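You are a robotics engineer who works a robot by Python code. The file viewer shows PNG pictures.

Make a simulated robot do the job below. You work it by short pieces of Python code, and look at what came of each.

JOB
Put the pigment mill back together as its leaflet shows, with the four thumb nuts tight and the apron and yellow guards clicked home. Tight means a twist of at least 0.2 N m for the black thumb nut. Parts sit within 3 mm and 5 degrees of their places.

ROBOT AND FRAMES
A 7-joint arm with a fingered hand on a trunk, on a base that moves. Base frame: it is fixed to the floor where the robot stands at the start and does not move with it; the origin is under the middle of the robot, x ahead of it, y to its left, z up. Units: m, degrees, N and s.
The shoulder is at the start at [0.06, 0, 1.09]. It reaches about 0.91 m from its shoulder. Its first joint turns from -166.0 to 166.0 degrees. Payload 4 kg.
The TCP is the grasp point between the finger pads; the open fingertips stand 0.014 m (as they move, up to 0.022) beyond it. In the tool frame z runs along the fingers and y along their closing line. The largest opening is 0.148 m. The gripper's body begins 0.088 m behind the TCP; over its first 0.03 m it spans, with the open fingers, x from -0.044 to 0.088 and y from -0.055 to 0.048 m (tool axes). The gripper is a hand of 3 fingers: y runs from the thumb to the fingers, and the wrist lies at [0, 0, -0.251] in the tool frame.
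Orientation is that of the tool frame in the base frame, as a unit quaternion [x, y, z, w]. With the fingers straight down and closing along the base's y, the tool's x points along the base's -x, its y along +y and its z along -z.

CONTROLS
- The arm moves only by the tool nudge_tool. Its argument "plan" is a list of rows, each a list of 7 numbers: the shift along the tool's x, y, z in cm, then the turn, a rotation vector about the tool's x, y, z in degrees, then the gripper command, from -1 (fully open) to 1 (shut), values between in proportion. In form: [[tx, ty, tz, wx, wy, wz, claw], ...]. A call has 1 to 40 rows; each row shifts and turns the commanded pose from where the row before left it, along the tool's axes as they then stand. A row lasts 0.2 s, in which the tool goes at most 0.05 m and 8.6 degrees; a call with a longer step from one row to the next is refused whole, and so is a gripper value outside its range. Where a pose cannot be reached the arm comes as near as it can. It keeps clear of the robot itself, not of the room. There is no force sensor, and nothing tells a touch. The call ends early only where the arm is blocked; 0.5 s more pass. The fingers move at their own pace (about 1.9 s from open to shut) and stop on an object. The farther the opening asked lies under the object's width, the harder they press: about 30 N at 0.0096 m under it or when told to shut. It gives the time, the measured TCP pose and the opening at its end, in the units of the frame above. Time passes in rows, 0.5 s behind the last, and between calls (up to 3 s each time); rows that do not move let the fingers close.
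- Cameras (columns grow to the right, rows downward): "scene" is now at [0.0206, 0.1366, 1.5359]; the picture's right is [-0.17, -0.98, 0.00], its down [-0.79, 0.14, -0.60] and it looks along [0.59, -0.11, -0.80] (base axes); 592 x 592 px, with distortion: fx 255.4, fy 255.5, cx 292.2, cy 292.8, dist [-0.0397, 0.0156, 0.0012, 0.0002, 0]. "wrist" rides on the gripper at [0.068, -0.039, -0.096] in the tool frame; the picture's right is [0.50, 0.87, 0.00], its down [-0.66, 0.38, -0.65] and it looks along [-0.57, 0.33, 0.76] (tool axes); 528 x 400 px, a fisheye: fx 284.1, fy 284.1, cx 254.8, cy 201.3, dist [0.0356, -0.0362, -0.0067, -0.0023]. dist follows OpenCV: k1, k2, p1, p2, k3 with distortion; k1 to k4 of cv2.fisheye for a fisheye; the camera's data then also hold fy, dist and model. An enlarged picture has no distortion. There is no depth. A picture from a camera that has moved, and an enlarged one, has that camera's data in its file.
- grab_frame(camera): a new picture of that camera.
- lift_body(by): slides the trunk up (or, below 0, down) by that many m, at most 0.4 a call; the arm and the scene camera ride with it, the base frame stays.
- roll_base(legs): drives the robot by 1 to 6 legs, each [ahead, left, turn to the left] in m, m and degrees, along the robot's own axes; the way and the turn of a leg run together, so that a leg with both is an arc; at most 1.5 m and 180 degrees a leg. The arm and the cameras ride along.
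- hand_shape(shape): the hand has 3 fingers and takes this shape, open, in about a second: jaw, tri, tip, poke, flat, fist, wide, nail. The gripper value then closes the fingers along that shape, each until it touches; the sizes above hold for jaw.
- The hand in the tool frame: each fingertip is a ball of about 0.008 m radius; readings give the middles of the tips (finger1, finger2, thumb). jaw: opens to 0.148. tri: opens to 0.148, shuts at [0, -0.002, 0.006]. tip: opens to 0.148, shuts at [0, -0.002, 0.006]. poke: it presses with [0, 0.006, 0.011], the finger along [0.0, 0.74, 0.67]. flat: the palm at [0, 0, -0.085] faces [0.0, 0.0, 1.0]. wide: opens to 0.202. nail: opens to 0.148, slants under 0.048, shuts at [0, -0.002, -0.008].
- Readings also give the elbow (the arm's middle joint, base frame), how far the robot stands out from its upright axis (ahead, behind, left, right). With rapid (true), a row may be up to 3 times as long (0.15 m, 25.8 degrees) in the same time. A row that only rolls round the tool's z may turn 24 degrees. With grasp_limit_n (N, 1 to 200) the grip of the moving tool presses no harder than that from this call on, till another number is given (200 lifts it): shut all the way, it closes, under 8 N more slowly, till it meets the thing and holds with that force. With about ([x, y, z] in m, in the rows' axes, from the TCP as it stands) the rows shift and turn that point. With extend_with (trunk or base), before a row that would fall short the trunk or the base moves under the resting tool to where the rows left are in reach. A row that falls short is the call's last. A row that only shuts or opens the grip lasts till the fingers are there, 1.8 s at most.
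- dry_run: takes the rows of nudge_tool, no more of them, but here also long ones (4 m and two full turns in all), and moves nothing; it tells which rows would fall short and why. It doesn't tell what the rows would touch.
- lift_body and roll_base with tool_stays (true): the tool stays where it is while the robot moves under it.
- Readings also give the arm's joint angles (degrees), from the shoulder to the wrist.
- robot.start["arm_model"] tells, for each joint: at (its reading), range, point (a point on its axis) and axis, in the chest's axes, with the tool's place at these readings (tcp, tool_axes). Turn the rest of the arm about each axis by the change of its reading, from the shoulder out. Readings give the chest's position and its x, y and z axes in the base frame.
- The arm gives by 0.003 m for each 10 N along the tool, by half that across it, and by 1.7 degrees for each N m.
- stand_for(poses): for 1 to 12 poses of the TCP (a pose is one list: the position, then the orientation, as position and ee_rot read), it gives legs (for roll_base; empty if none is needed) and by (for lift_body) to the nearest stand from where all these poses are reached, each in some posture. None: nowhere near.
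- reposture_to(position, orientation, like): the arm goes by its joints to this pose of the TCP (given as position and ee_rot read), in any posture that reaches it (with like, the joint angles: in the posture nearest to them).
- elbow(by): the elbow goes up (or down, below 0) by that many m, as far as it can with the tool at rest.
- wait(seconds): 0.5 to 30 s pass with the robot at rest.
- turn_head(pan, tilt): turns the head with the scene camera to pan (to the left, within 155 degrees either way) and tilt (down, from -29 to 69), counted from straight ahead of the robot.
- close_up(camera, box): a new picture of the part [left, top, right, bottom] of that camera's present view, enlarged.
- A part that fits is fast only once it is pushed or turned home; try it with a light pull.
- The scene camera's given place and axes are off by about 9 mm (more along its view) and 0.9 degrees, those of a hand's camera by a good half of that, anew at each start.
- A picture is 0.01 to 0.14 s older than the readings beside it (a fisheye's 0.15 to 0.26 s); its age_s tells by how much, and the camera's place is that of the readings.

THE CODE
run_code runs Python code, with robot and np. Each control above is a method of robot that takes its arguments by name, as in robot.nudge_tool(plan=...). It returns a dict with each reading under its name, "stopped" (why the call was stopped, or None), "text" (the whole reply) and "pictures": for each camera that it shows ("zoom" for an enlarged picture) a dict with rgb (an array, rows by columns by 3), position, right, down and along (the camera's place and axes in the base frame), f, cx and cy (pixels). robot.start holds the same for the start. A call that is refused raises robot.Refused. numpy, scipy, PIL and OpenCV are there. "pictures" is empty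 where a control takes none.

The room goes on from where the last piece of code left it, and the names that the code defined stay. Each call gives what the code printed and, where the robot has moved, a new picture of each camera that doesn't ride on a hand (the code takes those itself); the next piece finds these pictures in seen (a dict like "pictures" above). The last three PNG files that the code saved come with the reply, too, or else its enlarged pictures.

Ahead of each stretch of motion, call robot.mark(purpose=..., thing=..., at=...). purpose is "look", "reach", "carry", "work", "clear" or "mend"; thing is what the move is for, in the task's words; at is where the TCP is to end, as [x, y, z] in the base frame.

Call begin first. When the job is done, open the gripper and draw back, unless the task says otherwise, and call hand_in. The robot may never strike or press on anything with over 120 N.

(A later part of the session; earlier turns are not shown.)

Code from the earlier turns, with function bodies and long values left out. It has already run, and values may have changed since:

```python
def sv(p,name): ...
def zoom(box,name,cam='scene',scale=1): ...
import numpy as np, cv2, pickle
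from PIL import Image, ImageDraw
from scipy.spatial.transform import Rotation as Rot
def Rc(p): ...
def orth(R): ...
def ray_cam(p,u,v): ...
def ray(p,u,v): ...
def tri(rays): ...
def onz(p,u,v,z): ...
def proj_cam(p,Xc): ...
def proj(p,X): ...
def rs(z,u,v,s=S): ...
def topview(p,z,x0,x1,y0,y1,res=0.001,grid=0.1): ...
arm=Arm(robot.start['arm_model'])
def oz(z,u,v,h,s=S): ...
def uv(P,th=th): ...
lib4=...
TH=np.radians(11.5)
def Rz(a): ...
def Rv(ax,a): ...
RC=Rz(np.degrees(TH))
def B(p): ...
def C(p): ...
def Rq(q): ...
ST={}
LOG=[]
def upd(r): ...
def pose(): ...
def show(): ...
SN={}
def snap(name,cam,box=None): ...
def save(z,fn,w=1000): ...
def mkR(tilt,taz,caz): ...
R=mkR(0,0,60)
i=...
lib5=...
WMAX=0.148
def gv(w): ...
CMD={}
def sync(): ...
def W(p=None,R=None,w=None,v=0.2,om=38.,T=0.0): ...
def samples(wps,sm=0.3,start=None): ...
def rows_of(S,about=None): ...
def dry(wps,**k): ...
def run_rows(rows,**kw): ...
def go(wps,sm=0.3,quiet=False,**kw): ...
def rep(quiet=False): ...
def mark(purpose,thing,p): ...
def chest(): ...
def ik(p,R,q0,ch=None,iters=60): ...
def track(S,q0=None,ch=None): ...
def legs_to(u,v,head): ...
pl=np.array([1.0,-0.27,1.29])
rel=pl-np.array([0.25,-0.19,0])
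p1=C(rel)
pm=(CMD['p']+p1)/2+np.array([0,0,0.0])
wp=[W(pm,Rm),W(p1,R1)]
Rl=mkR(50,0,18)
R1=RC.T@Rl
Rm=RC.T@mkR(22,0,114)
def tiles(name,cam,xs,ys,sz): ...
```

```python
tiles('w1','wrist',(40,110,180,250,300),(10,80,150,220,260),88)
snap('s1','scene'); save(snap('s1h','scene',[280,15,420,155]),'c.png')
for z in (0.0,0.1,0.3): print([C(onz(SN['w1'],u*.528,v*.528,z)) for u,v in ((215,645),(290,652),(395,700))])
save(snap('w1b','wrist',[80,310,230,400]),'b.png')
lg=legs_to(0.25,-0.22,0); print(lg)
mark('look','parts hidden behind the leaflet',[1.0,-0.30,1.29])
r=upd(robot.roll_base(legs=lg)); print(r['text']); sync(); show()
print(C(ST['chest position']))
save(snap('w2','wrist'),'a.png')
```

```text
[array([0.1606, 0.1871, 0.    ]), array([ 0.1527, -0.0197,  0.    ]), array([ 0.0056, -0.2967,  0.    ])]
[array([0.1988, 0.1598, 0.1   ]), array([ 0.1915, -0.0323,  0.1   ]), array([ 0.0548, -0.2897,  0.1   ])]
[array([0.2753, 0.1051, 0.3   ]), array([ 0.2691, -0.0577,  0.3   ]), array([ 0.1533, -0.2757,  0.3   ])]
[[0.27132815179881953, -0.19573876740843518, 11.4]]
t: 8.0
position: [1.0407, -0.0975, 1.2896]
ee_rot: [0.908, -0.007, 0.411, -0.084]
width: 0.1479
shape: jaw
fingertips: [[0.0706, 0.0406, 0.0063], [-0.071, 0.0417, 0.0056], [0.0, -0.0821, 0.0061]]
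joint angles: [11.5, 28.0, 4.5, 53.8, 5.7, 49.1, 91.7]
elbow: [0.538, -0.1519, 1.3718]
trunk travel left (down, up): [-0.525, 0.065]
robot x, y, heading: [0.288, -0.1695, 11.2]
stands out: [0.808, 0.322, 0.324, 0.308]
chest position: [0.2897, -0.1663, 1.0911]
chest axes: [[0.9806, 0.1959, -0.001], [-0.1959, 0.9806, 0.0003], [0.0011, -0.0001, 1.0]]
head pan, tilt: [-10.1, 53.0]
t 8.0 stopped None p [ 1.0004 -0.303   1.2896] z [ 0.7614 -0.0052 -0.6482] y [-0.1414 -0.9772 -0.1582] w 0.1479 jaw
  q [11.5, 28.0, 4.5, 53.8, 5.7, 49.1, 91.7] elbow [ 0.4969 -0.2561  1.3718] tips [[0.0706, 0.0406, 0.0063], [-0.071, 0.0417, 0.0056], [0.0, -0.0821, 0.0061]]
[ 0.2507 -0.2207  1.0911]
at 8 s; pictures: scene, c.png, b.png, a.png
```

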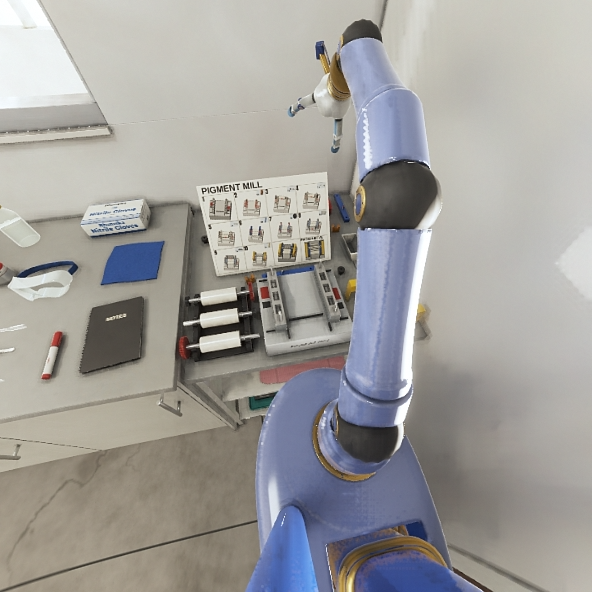

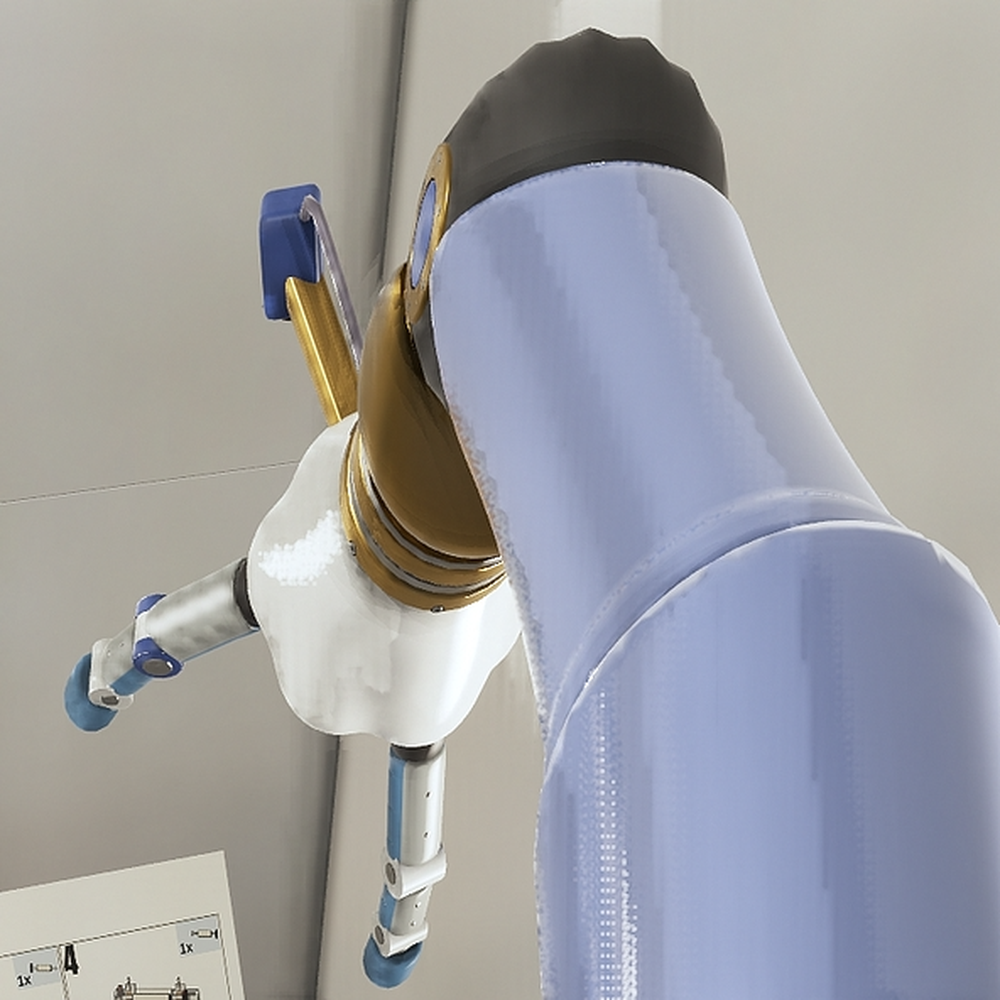

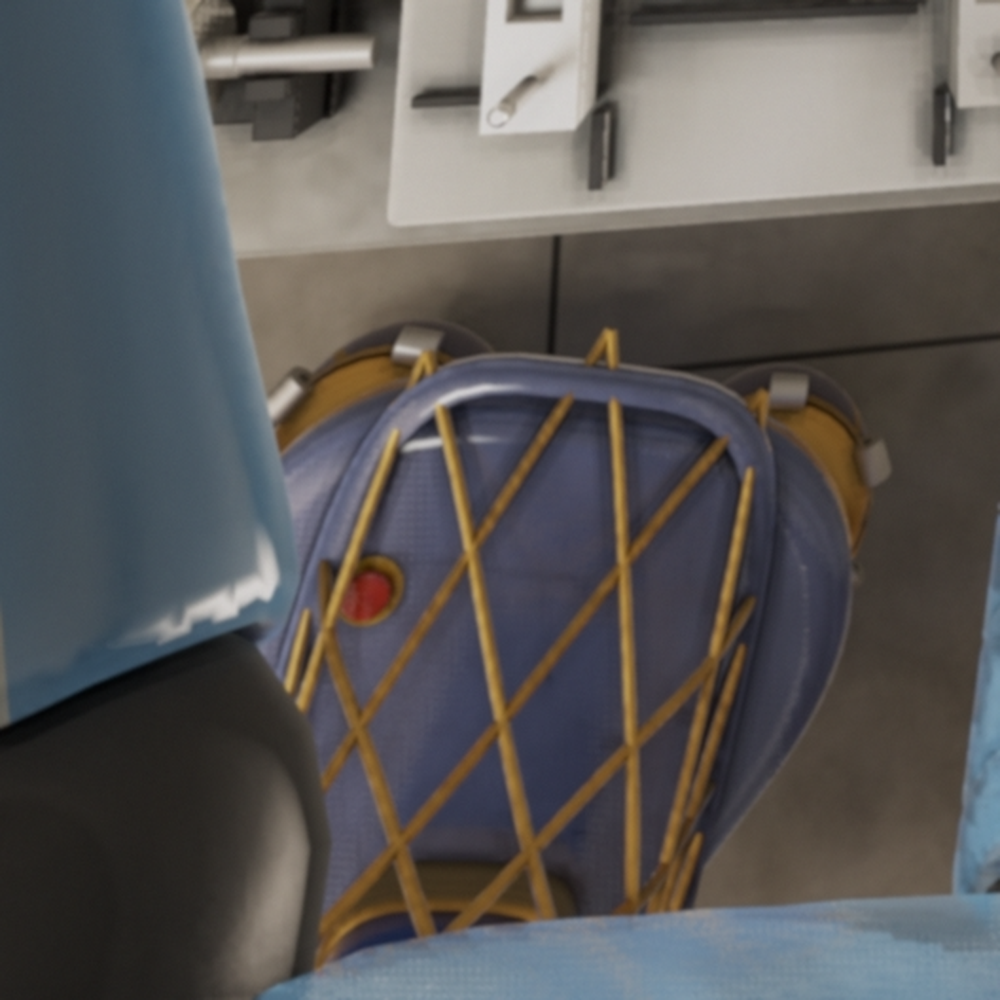

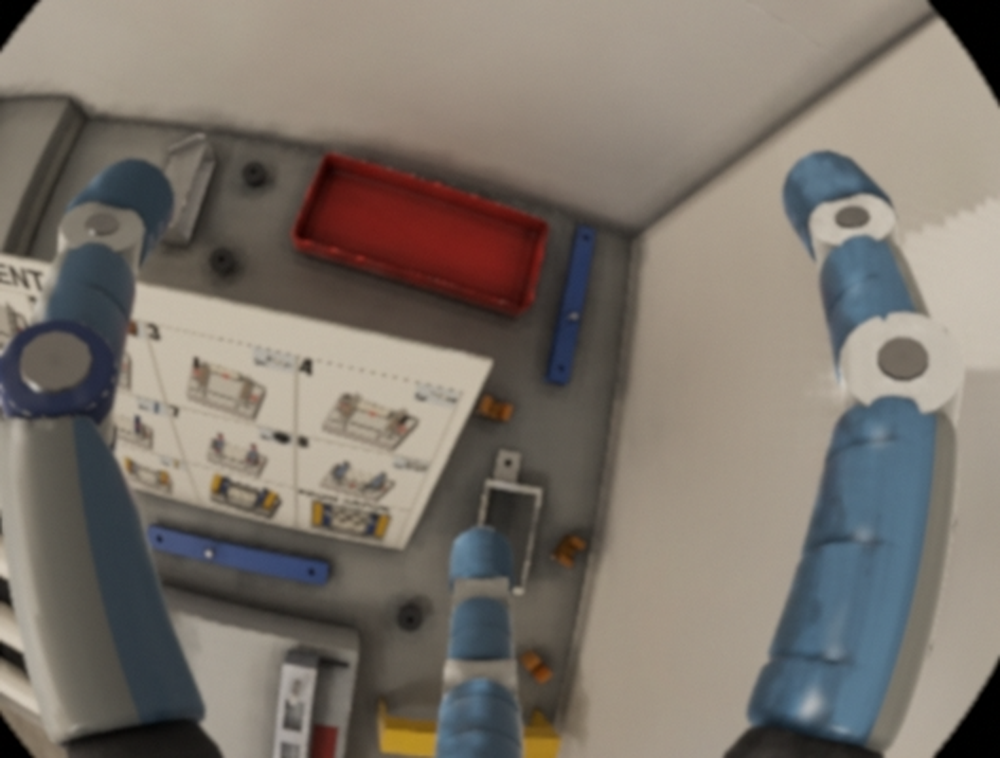

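```python
tiles('w2','wrist',(30,80,150,220,270),(40,110,180,250,312),88)
tiles('s2','scene',(170,230,290),(170,230,280),98)
za=snap('w2a','wrist',[60,55,165,160]); save(za,'a.png')
zb=snap('w2b','wrist',[20,40,350,370]); save(zb,'b.png')
for n,(u,v,h) in dict(nut1=(254,174,.885),nut2=(222,262,.885),nutR=(410,617,.885),apr1=(188,243,.86),apr2=(200,135,.9),cap1=(561,369,.876),cap2=(584,238,.876),capA=(159,539,.876),capB=(311,572,.876),tray=(295,240,.9),tray2=(525,305,.9),leafTR=(492,360,1.125),leafBR=(403,549,.865),corner=(635,238,.86),BL=(85,118,.86)).items():
    print(n,C(onz(SN['w2'],u*.528,v*.528,h)))
save(snap('s2a','scene',[170,160,380,370]),'c.png')
```

```text
nut1 [ 1.2316 -0.1005  0.885 ]
nut2 [ 1.1281 -0.101   0.885 ]
nutR [ 0.8261 -0.3645  0.885 ]
apr1 [ 1.1477 -0.0467  0.86  ]
apr2 [ 1.2585 -0.0268  0.9   ]
cap1 [ 1.1071 -0.4723  0.876 ]
cap2 [ 1.2658 -0.4743  0.876 ]
capA [ 0.8439 -0.1029  0.876 ]
capB [ 0.8505 -0.2612  0.876 ]
tray [ 1.163  -0.1715  0.9   ]
tray2 [ 1.1573 -0.4131  0.9   ]
leafTR [ 1.0415 -0.341   1.125 ]
leafBR [ 0.89   -0.3471  0.865 ]
corner [ 1.2983 -0.5474  0.86  ]
BL [1.2837 0.1733 0.86  ]
at 8 s; pictures: a.png, b.png, c.png
```

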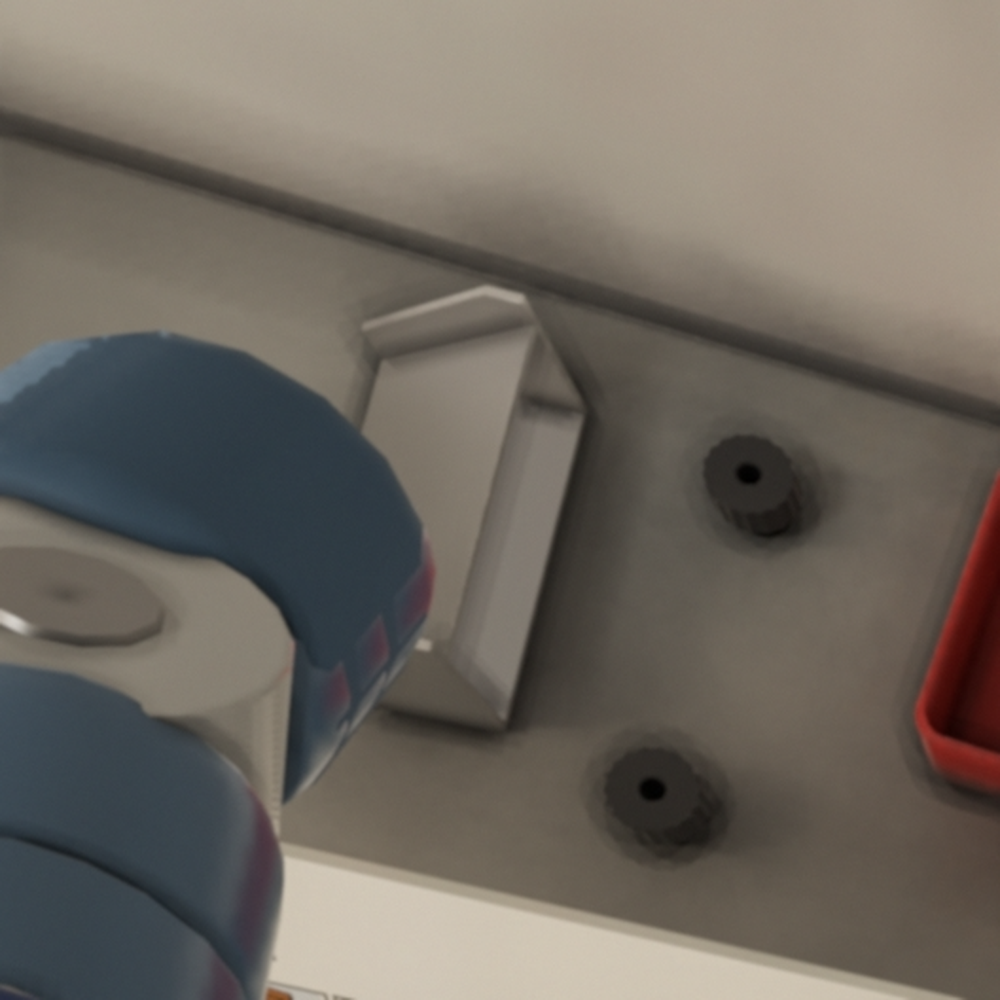

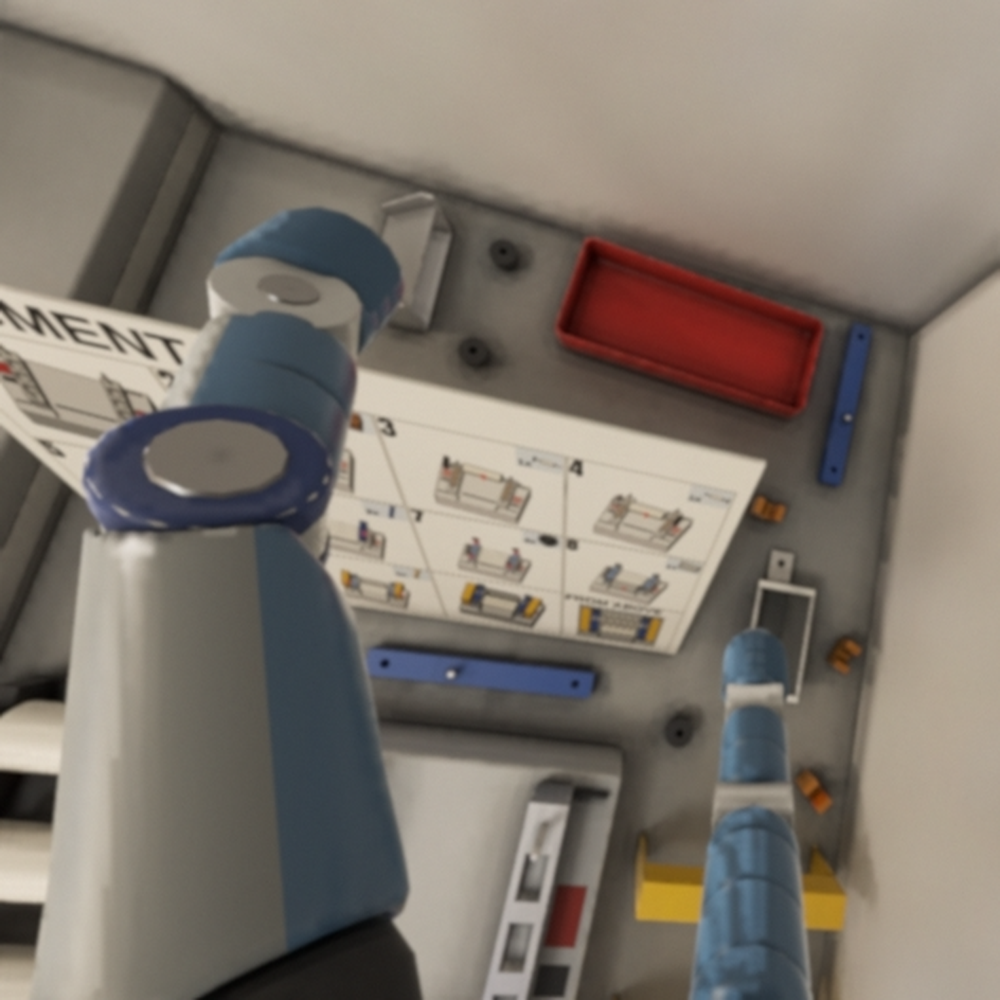

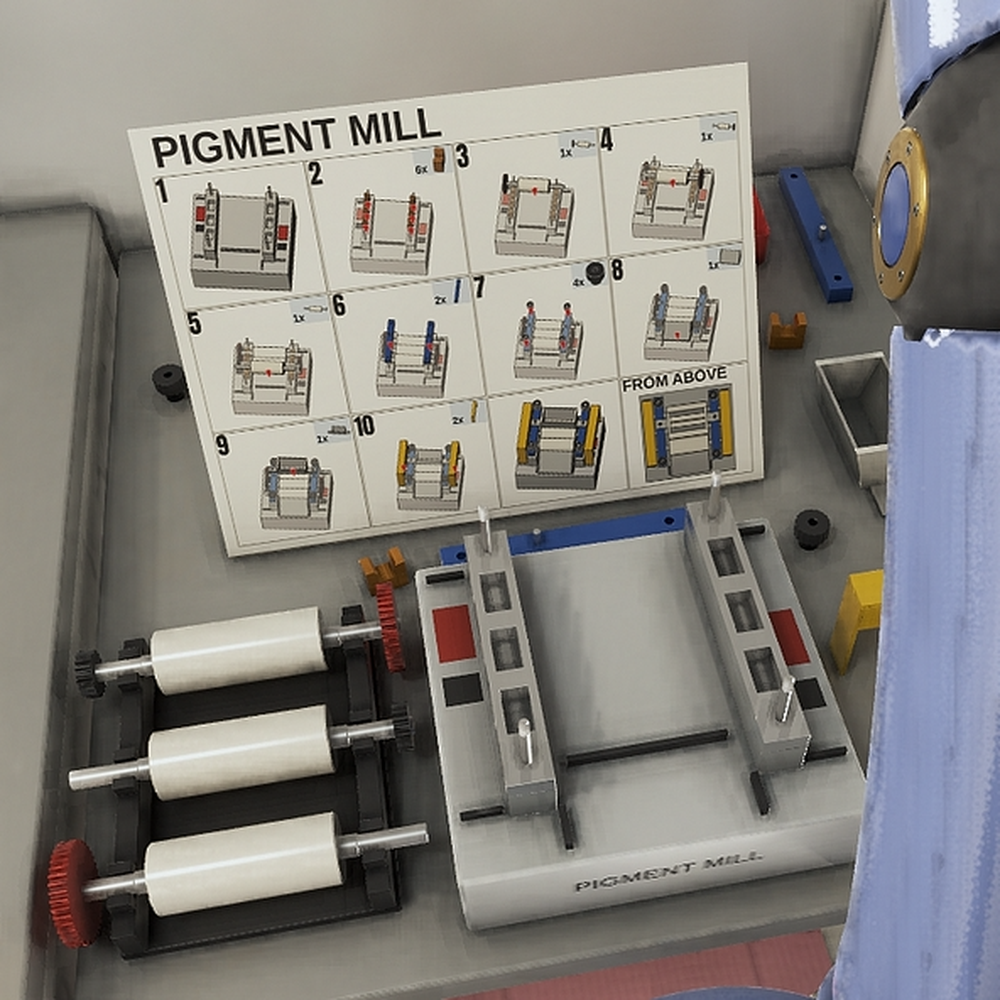

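```python
lib6=r'''
CAL={'wrist':np.zeros(6),'scene':np.zeros(6)}
VCOR={}   # per view corrections (cart frame: dt, drot about the tcp or the camera)
def vname(n): return n.split('_')[0]
def campose(z,cal=None,vc=None):
    """camera pose in the cart frame with calibration"""
    c=CAL[z['cam']] if cal is None else cal
    R=RC.T@orth(Rc(z)); o=C(z['position'])
    o2=o+R@c[:3]; R2=R@Rot.from_rotvec(c[3:]).as_matrix()
    vc=VCOR.get(vname(z['name'])) if vc is None else vc
    if vc is not None:
        piv=C(z['st']['position']) if z['cam']=='wrist' else o
        D=Rot.from_rotvec(vc[3:]).as_matrix(); o2=piv+D@(o2-piv)+vc[:3]; R2=D@R2
    return o2,R2
def P2(z,X):
    o,R=campose(z); return proj_cam(z,(np.atleast_2d(X)-o)@R)
def RAY(z,u,v,w=None):
    if w: s=w/z['rgb'].shape[1]; u=(u+.5)/s-.5; v=(v+.5)/s-.5
    o,R=campose(z); return o,R@ray_cam(z,u,v)
def OZ(z,u,v,h,w=1000):
    o,d=RAY(z,u,v,w); return o+d*(h-o[2])/d[2]
def vtiles(view): return [z for n,z in SN.items() if vname(n)==view]
def sample(view,X):
    """colour of points X (h,w,3) from the sharpest tile of a view"""
    T=sorted(vtiles(view),key=lambda z:z['f']); sh=X.shape[:2]; out=np.zeros(sh+(3,),np.uint8)
    for z in T:
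        o,R=campose(z); Xc=(X.reshape(-1,3)-o)@R
        uvv=proj_cam(z,Xc).reshape(sh+(2,)).astype(np.float32); h,w=z['rgb'].shape[:2]
        m=(uvv[...,0]>2)&(uvv[...,0]<w-3)&(uvv[...,1]>2)&(uvv[...,1]<h-3)&(Xc[:,2].reshape(sh)>0.02)
        if m.any(): out[m]=cv2.remap(z['rgb'],uvv[...,0],uvv[...,1],cv2.INTER_CUBIC)[m]
    return out
def plane(o,ex,ey,w,h,res):
    a,b=np.meshgrid(np.arange(w)*res,np.arange(h)*res); return o+a[...,None]*ex+b[...,None]*ey
def camdir(view,X):
    z=vtiles(view)[0]; o,R=campose(z); d=R.T@(X-o); return d/np.linalg.norm(d)
'''
open('lib.py','a').write(lib6); exec(lib6)
# rename the extra snaps so that they belong to their views
for a,b in (('w1z','w1_z'),('w1b','w1_b'),('w2a','w2_a'),('w2b','w2_b'),('s2a','s2_a'),('s1h','s1_h')):
    SN[b]=SN.pop(a); SN[b]['name']=b
TL=np.array([1.014,0.074,1.125]);TR=np.array([1.035,-0.338,1.125]);BL=np.array([0.872,0.068,0.865])
ex=(TR-TL)/np.linalg.norm(TR-TL); ey=BL-TL; ey-=ex*(ey@ex); ey/=np.linalg.norm(ey)
res=0.0005; LO=TL-0.03*ex-0.03*ey
LP=plane(LO,ex,ey,950,720,res)
RI={v:sample(v,LP) for v in ('s0','w0','w1','s2','w2')}
im=np.vstack([np.hstack([RI['s0'],RI['s2']]),np.hstack([RI['w0'],RI['w1']]),np.hstack([RI['w2'],RI['w2']*0])])
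save(Image.fromarray(im),'a.png',1300)
```

```text
at 8 s; pictures: a.png
```

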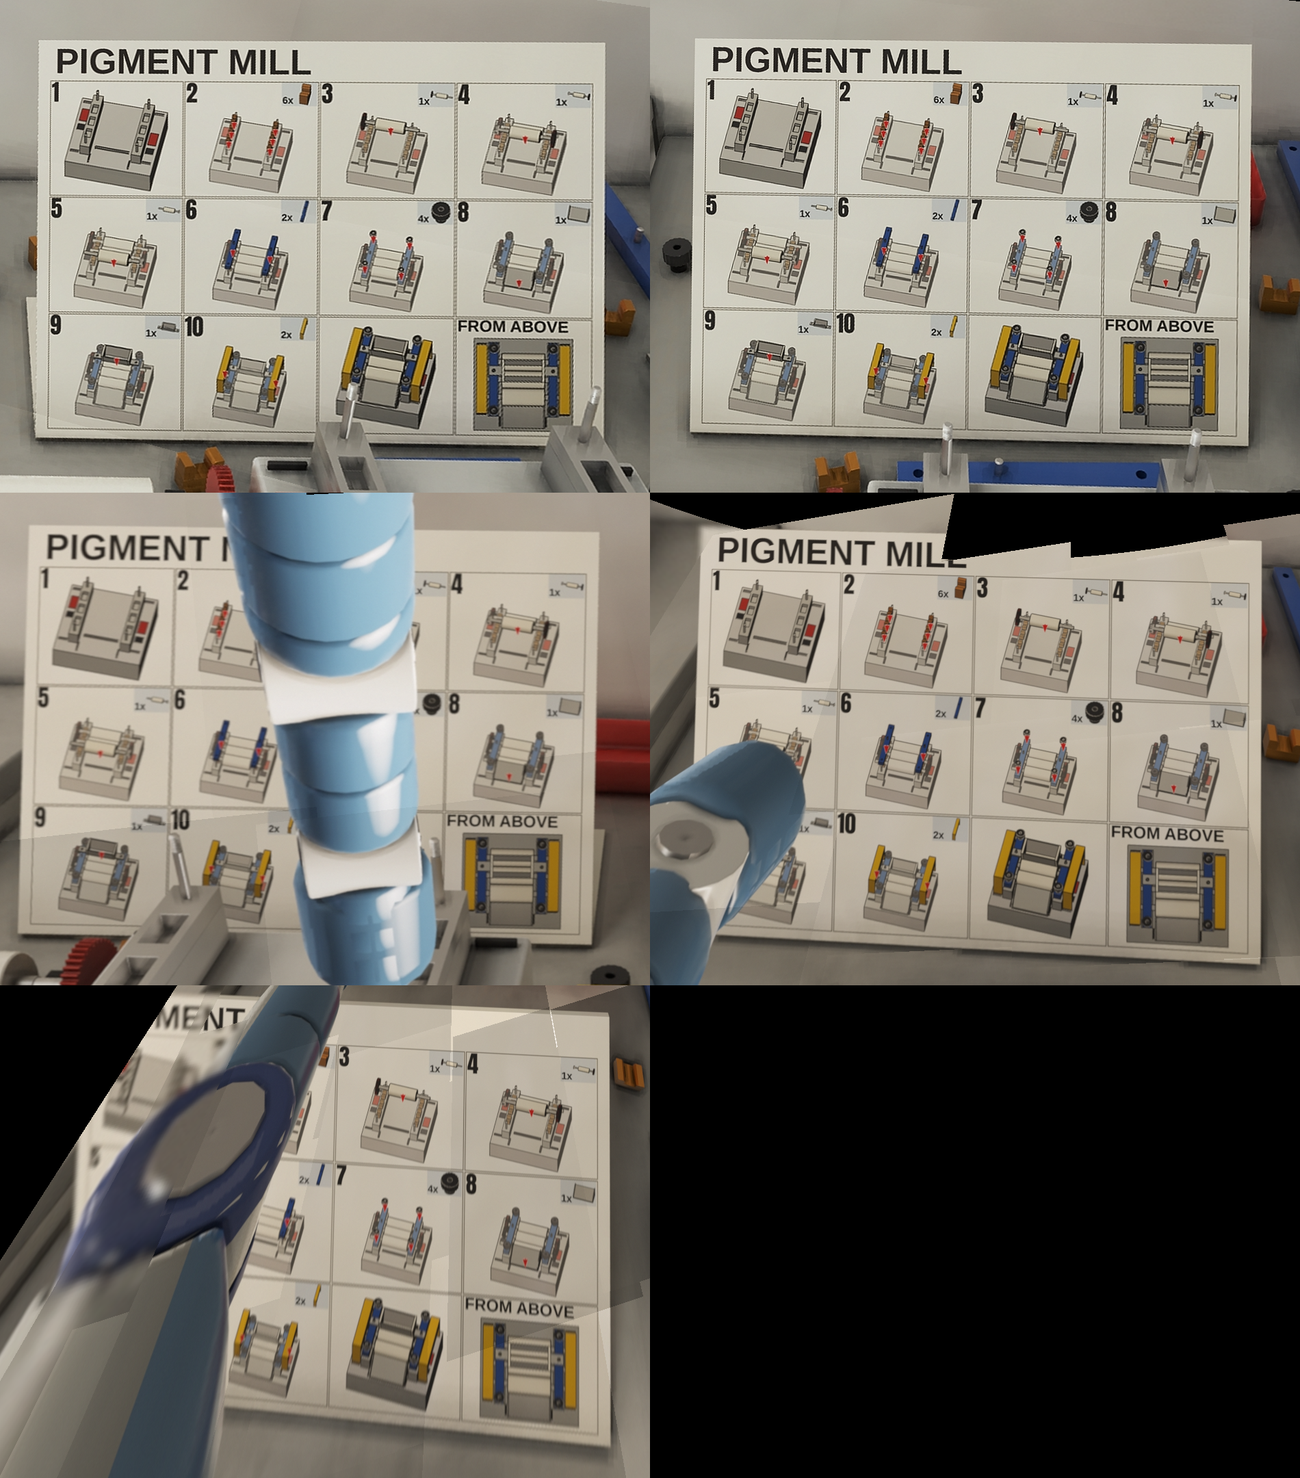

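```python
OBS={}  # point name -> {view: unit direction in the camera frame}
sift=cv2.SIFT_create(4000)
def gray(im): return cv2.cvtColor(im,cv2.COLOR_RGB2GRAY)
ref=cv2.GaussianBlur(gray(RI['s2']),(0,0),1.2)
mask=np.zeros_like(ref); mask[70:600,80:870]=255
kr,dr=sift.detectAndCompute(ref,mask)
pts=cv2.goodFeaturesToTrack(ref,90,0.05,45,mask=mask,blockSize=9)[:,0].round().astype(int)
def LX(a,b): return LO+a*res*ex+b*res*ey
for i,(a,b) in enumerate(pts): OBS['L%d'%i]={'s2':camdir('s2',LX(a,b))}
for v in ('s0','w0','w1','w2'):
    g=gray(RI[v]); k,d=sift.detectAndCompute(g,None)
    m=[a for a,b in cv2.BFMatcher().knnMatch(dr,d,k=2) if a.distance<0.8*b.distance]
    H,inl=cv2.findHomography(np.float32([kr[a.queryIdx].pt for a in m]),np.float32([k[a.trainIdx].pt for a in m]),cv2.RANSAC,2.0)
    gw=cv2.warpPerspective(g,H,ref.shape[::-1],flags=cv2.WARP_INVERSE_MAP|cv2.INTER_CUBIC); n=0; ds=[]
    for i,(a,b) in enumerate(pts):
        T=ref[b-20:b+21,a-20:a+21]; Sx=gw[b-25:b+26,a-25:a+26]
        c=cv2.matchTemplate(Sx,T,cv2.TM_CCOEFF_NORMED); _,mx,_,(x,y)=cv2.minMaxLoc(c)
        if mx<0.85 or x in(0,10) or y in(0,10): continue
        dx=x-5+0.5*(c[y,x-1]-c[y,x+1])/(c[y,x-1]-2*c[y,x]+c[y,x+1]); dy=y-5+0.5*(c[y-1,x]-c[y+1,x])/(c[y-1,x]-2*c[y,x]+c[y+1,x])
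        q=H@np.array([a+dx,b+dy,1]); q=q[:2]/q[2]; OBS['L%d'%i][v]=camdir(v,LX(*q)); n+=1; ds.append((dx,dy))
    print(v,inl.sum(),n,np.std(ds,0))
def top(view,z,u0,u1,v0,v1,w=1000,grid=0.01,lab=5):
    res=(v1-v0)/w; h=int((u1-u0)/res)
    im=Image.fromarray(sample(view,plane(np.array([u1,v1,z]),np.array([0,-1.,0]),np.array([-1.,0,0]),w,h,res)))
    if grid:
        d=ImageDraw.Draw(im)
        for i in range(int(np.ceil(u0/grid)),int(u1/grid)+1):
            r=(u1-i*grid)/res; d.line([(0,r),(12 if i%lab else 25,r)],fill=(0,255,0))
            if i%lab==0: d.text((27,r-5),'%.3f'%(i*grid),fill=(255,255,0))
        for i in range(int(np.ceil(v0/grid)),int(np.floor(v1/grid))+1):
            c=(v1-i*grid)/res; d.line([(c,0),(c,12 if i%lab else 25)],fill=(0,255,0))
            if i%lab==0: d.text((c+2,26),'%.3f'%(i*grid),fill=(255,255,0))
    return im
top('s0',0.965,0.55,0.85,-0.35,-0.05).save('a.png')
top('s2',0.965,0.55,0.85,-0.35,-0.05).save('b.png')
top('w1',0.965,0.55,0.85,-0.35,-0.05).save('c.png')
```

```text
s0 479 85 [0.0973 0.1024]
w0 757 60 [0.1331 0.1359]
w1 737 76 [0.1162 0.1355]
w2 421 53 [0.1595 0.2415]
at 8 s; pictures: a.png, b.png, c.png
```

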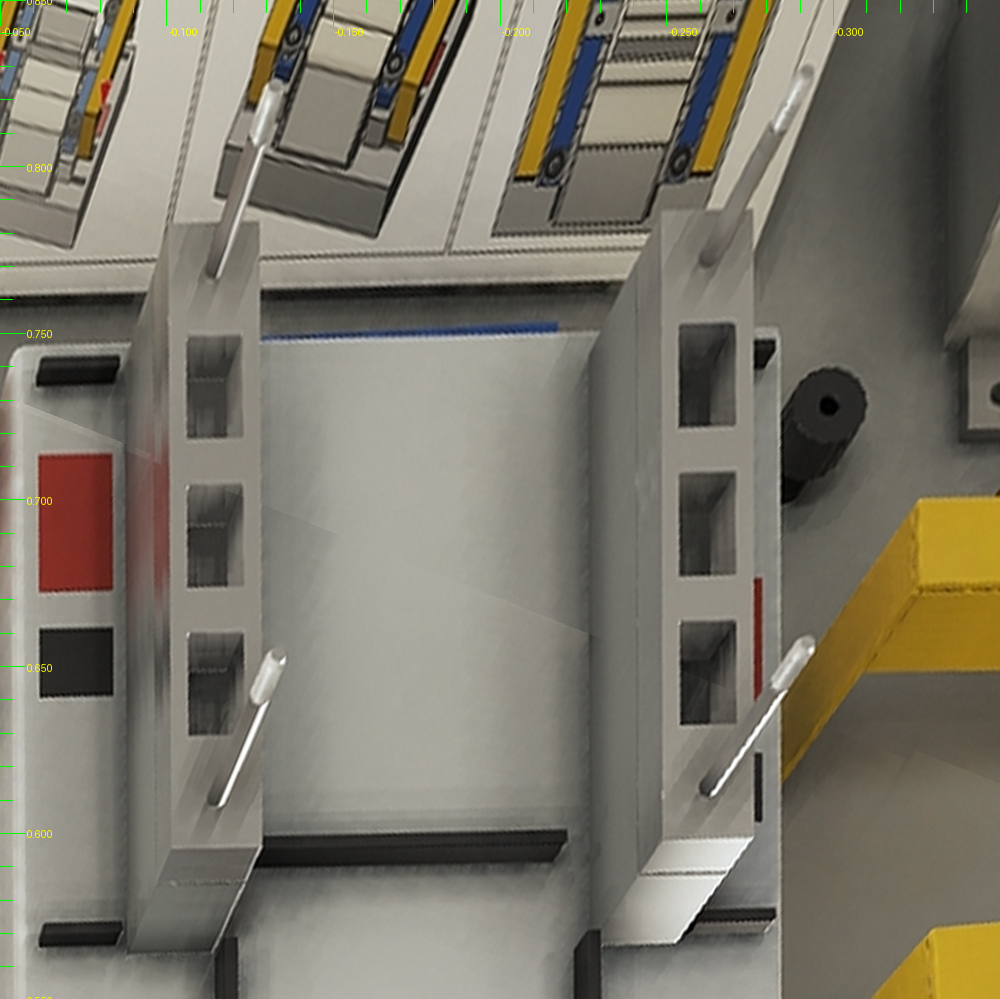

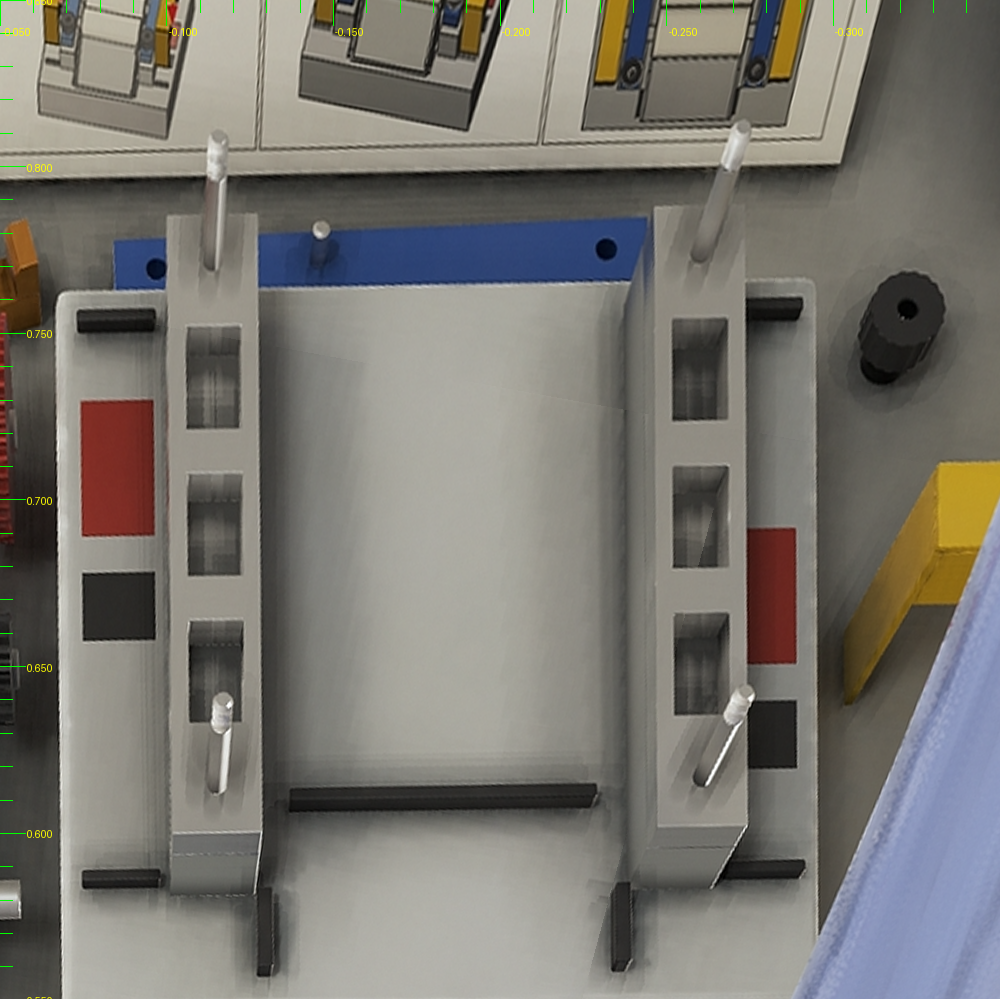

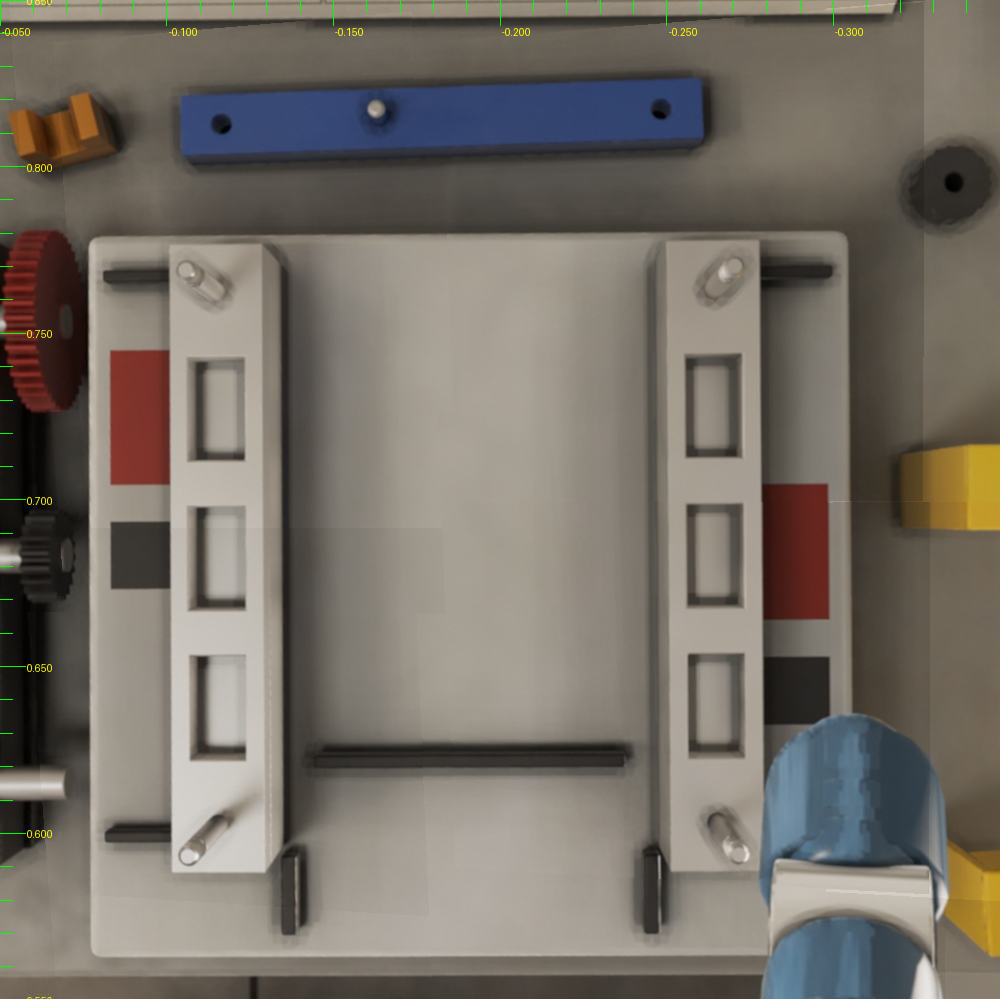

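```python
top('w0',0.965,0.55,0.85,-0.35,-0.05).save('a.png')
top('w2',0.965,0.55,0.85,-0.35,-0.05).save('b.png')
save(snap('w2_f','wrist',[205,255,305,355]),'c.png')
```

```text
at 8 s; pictures: a.png, b.png, c.png
```

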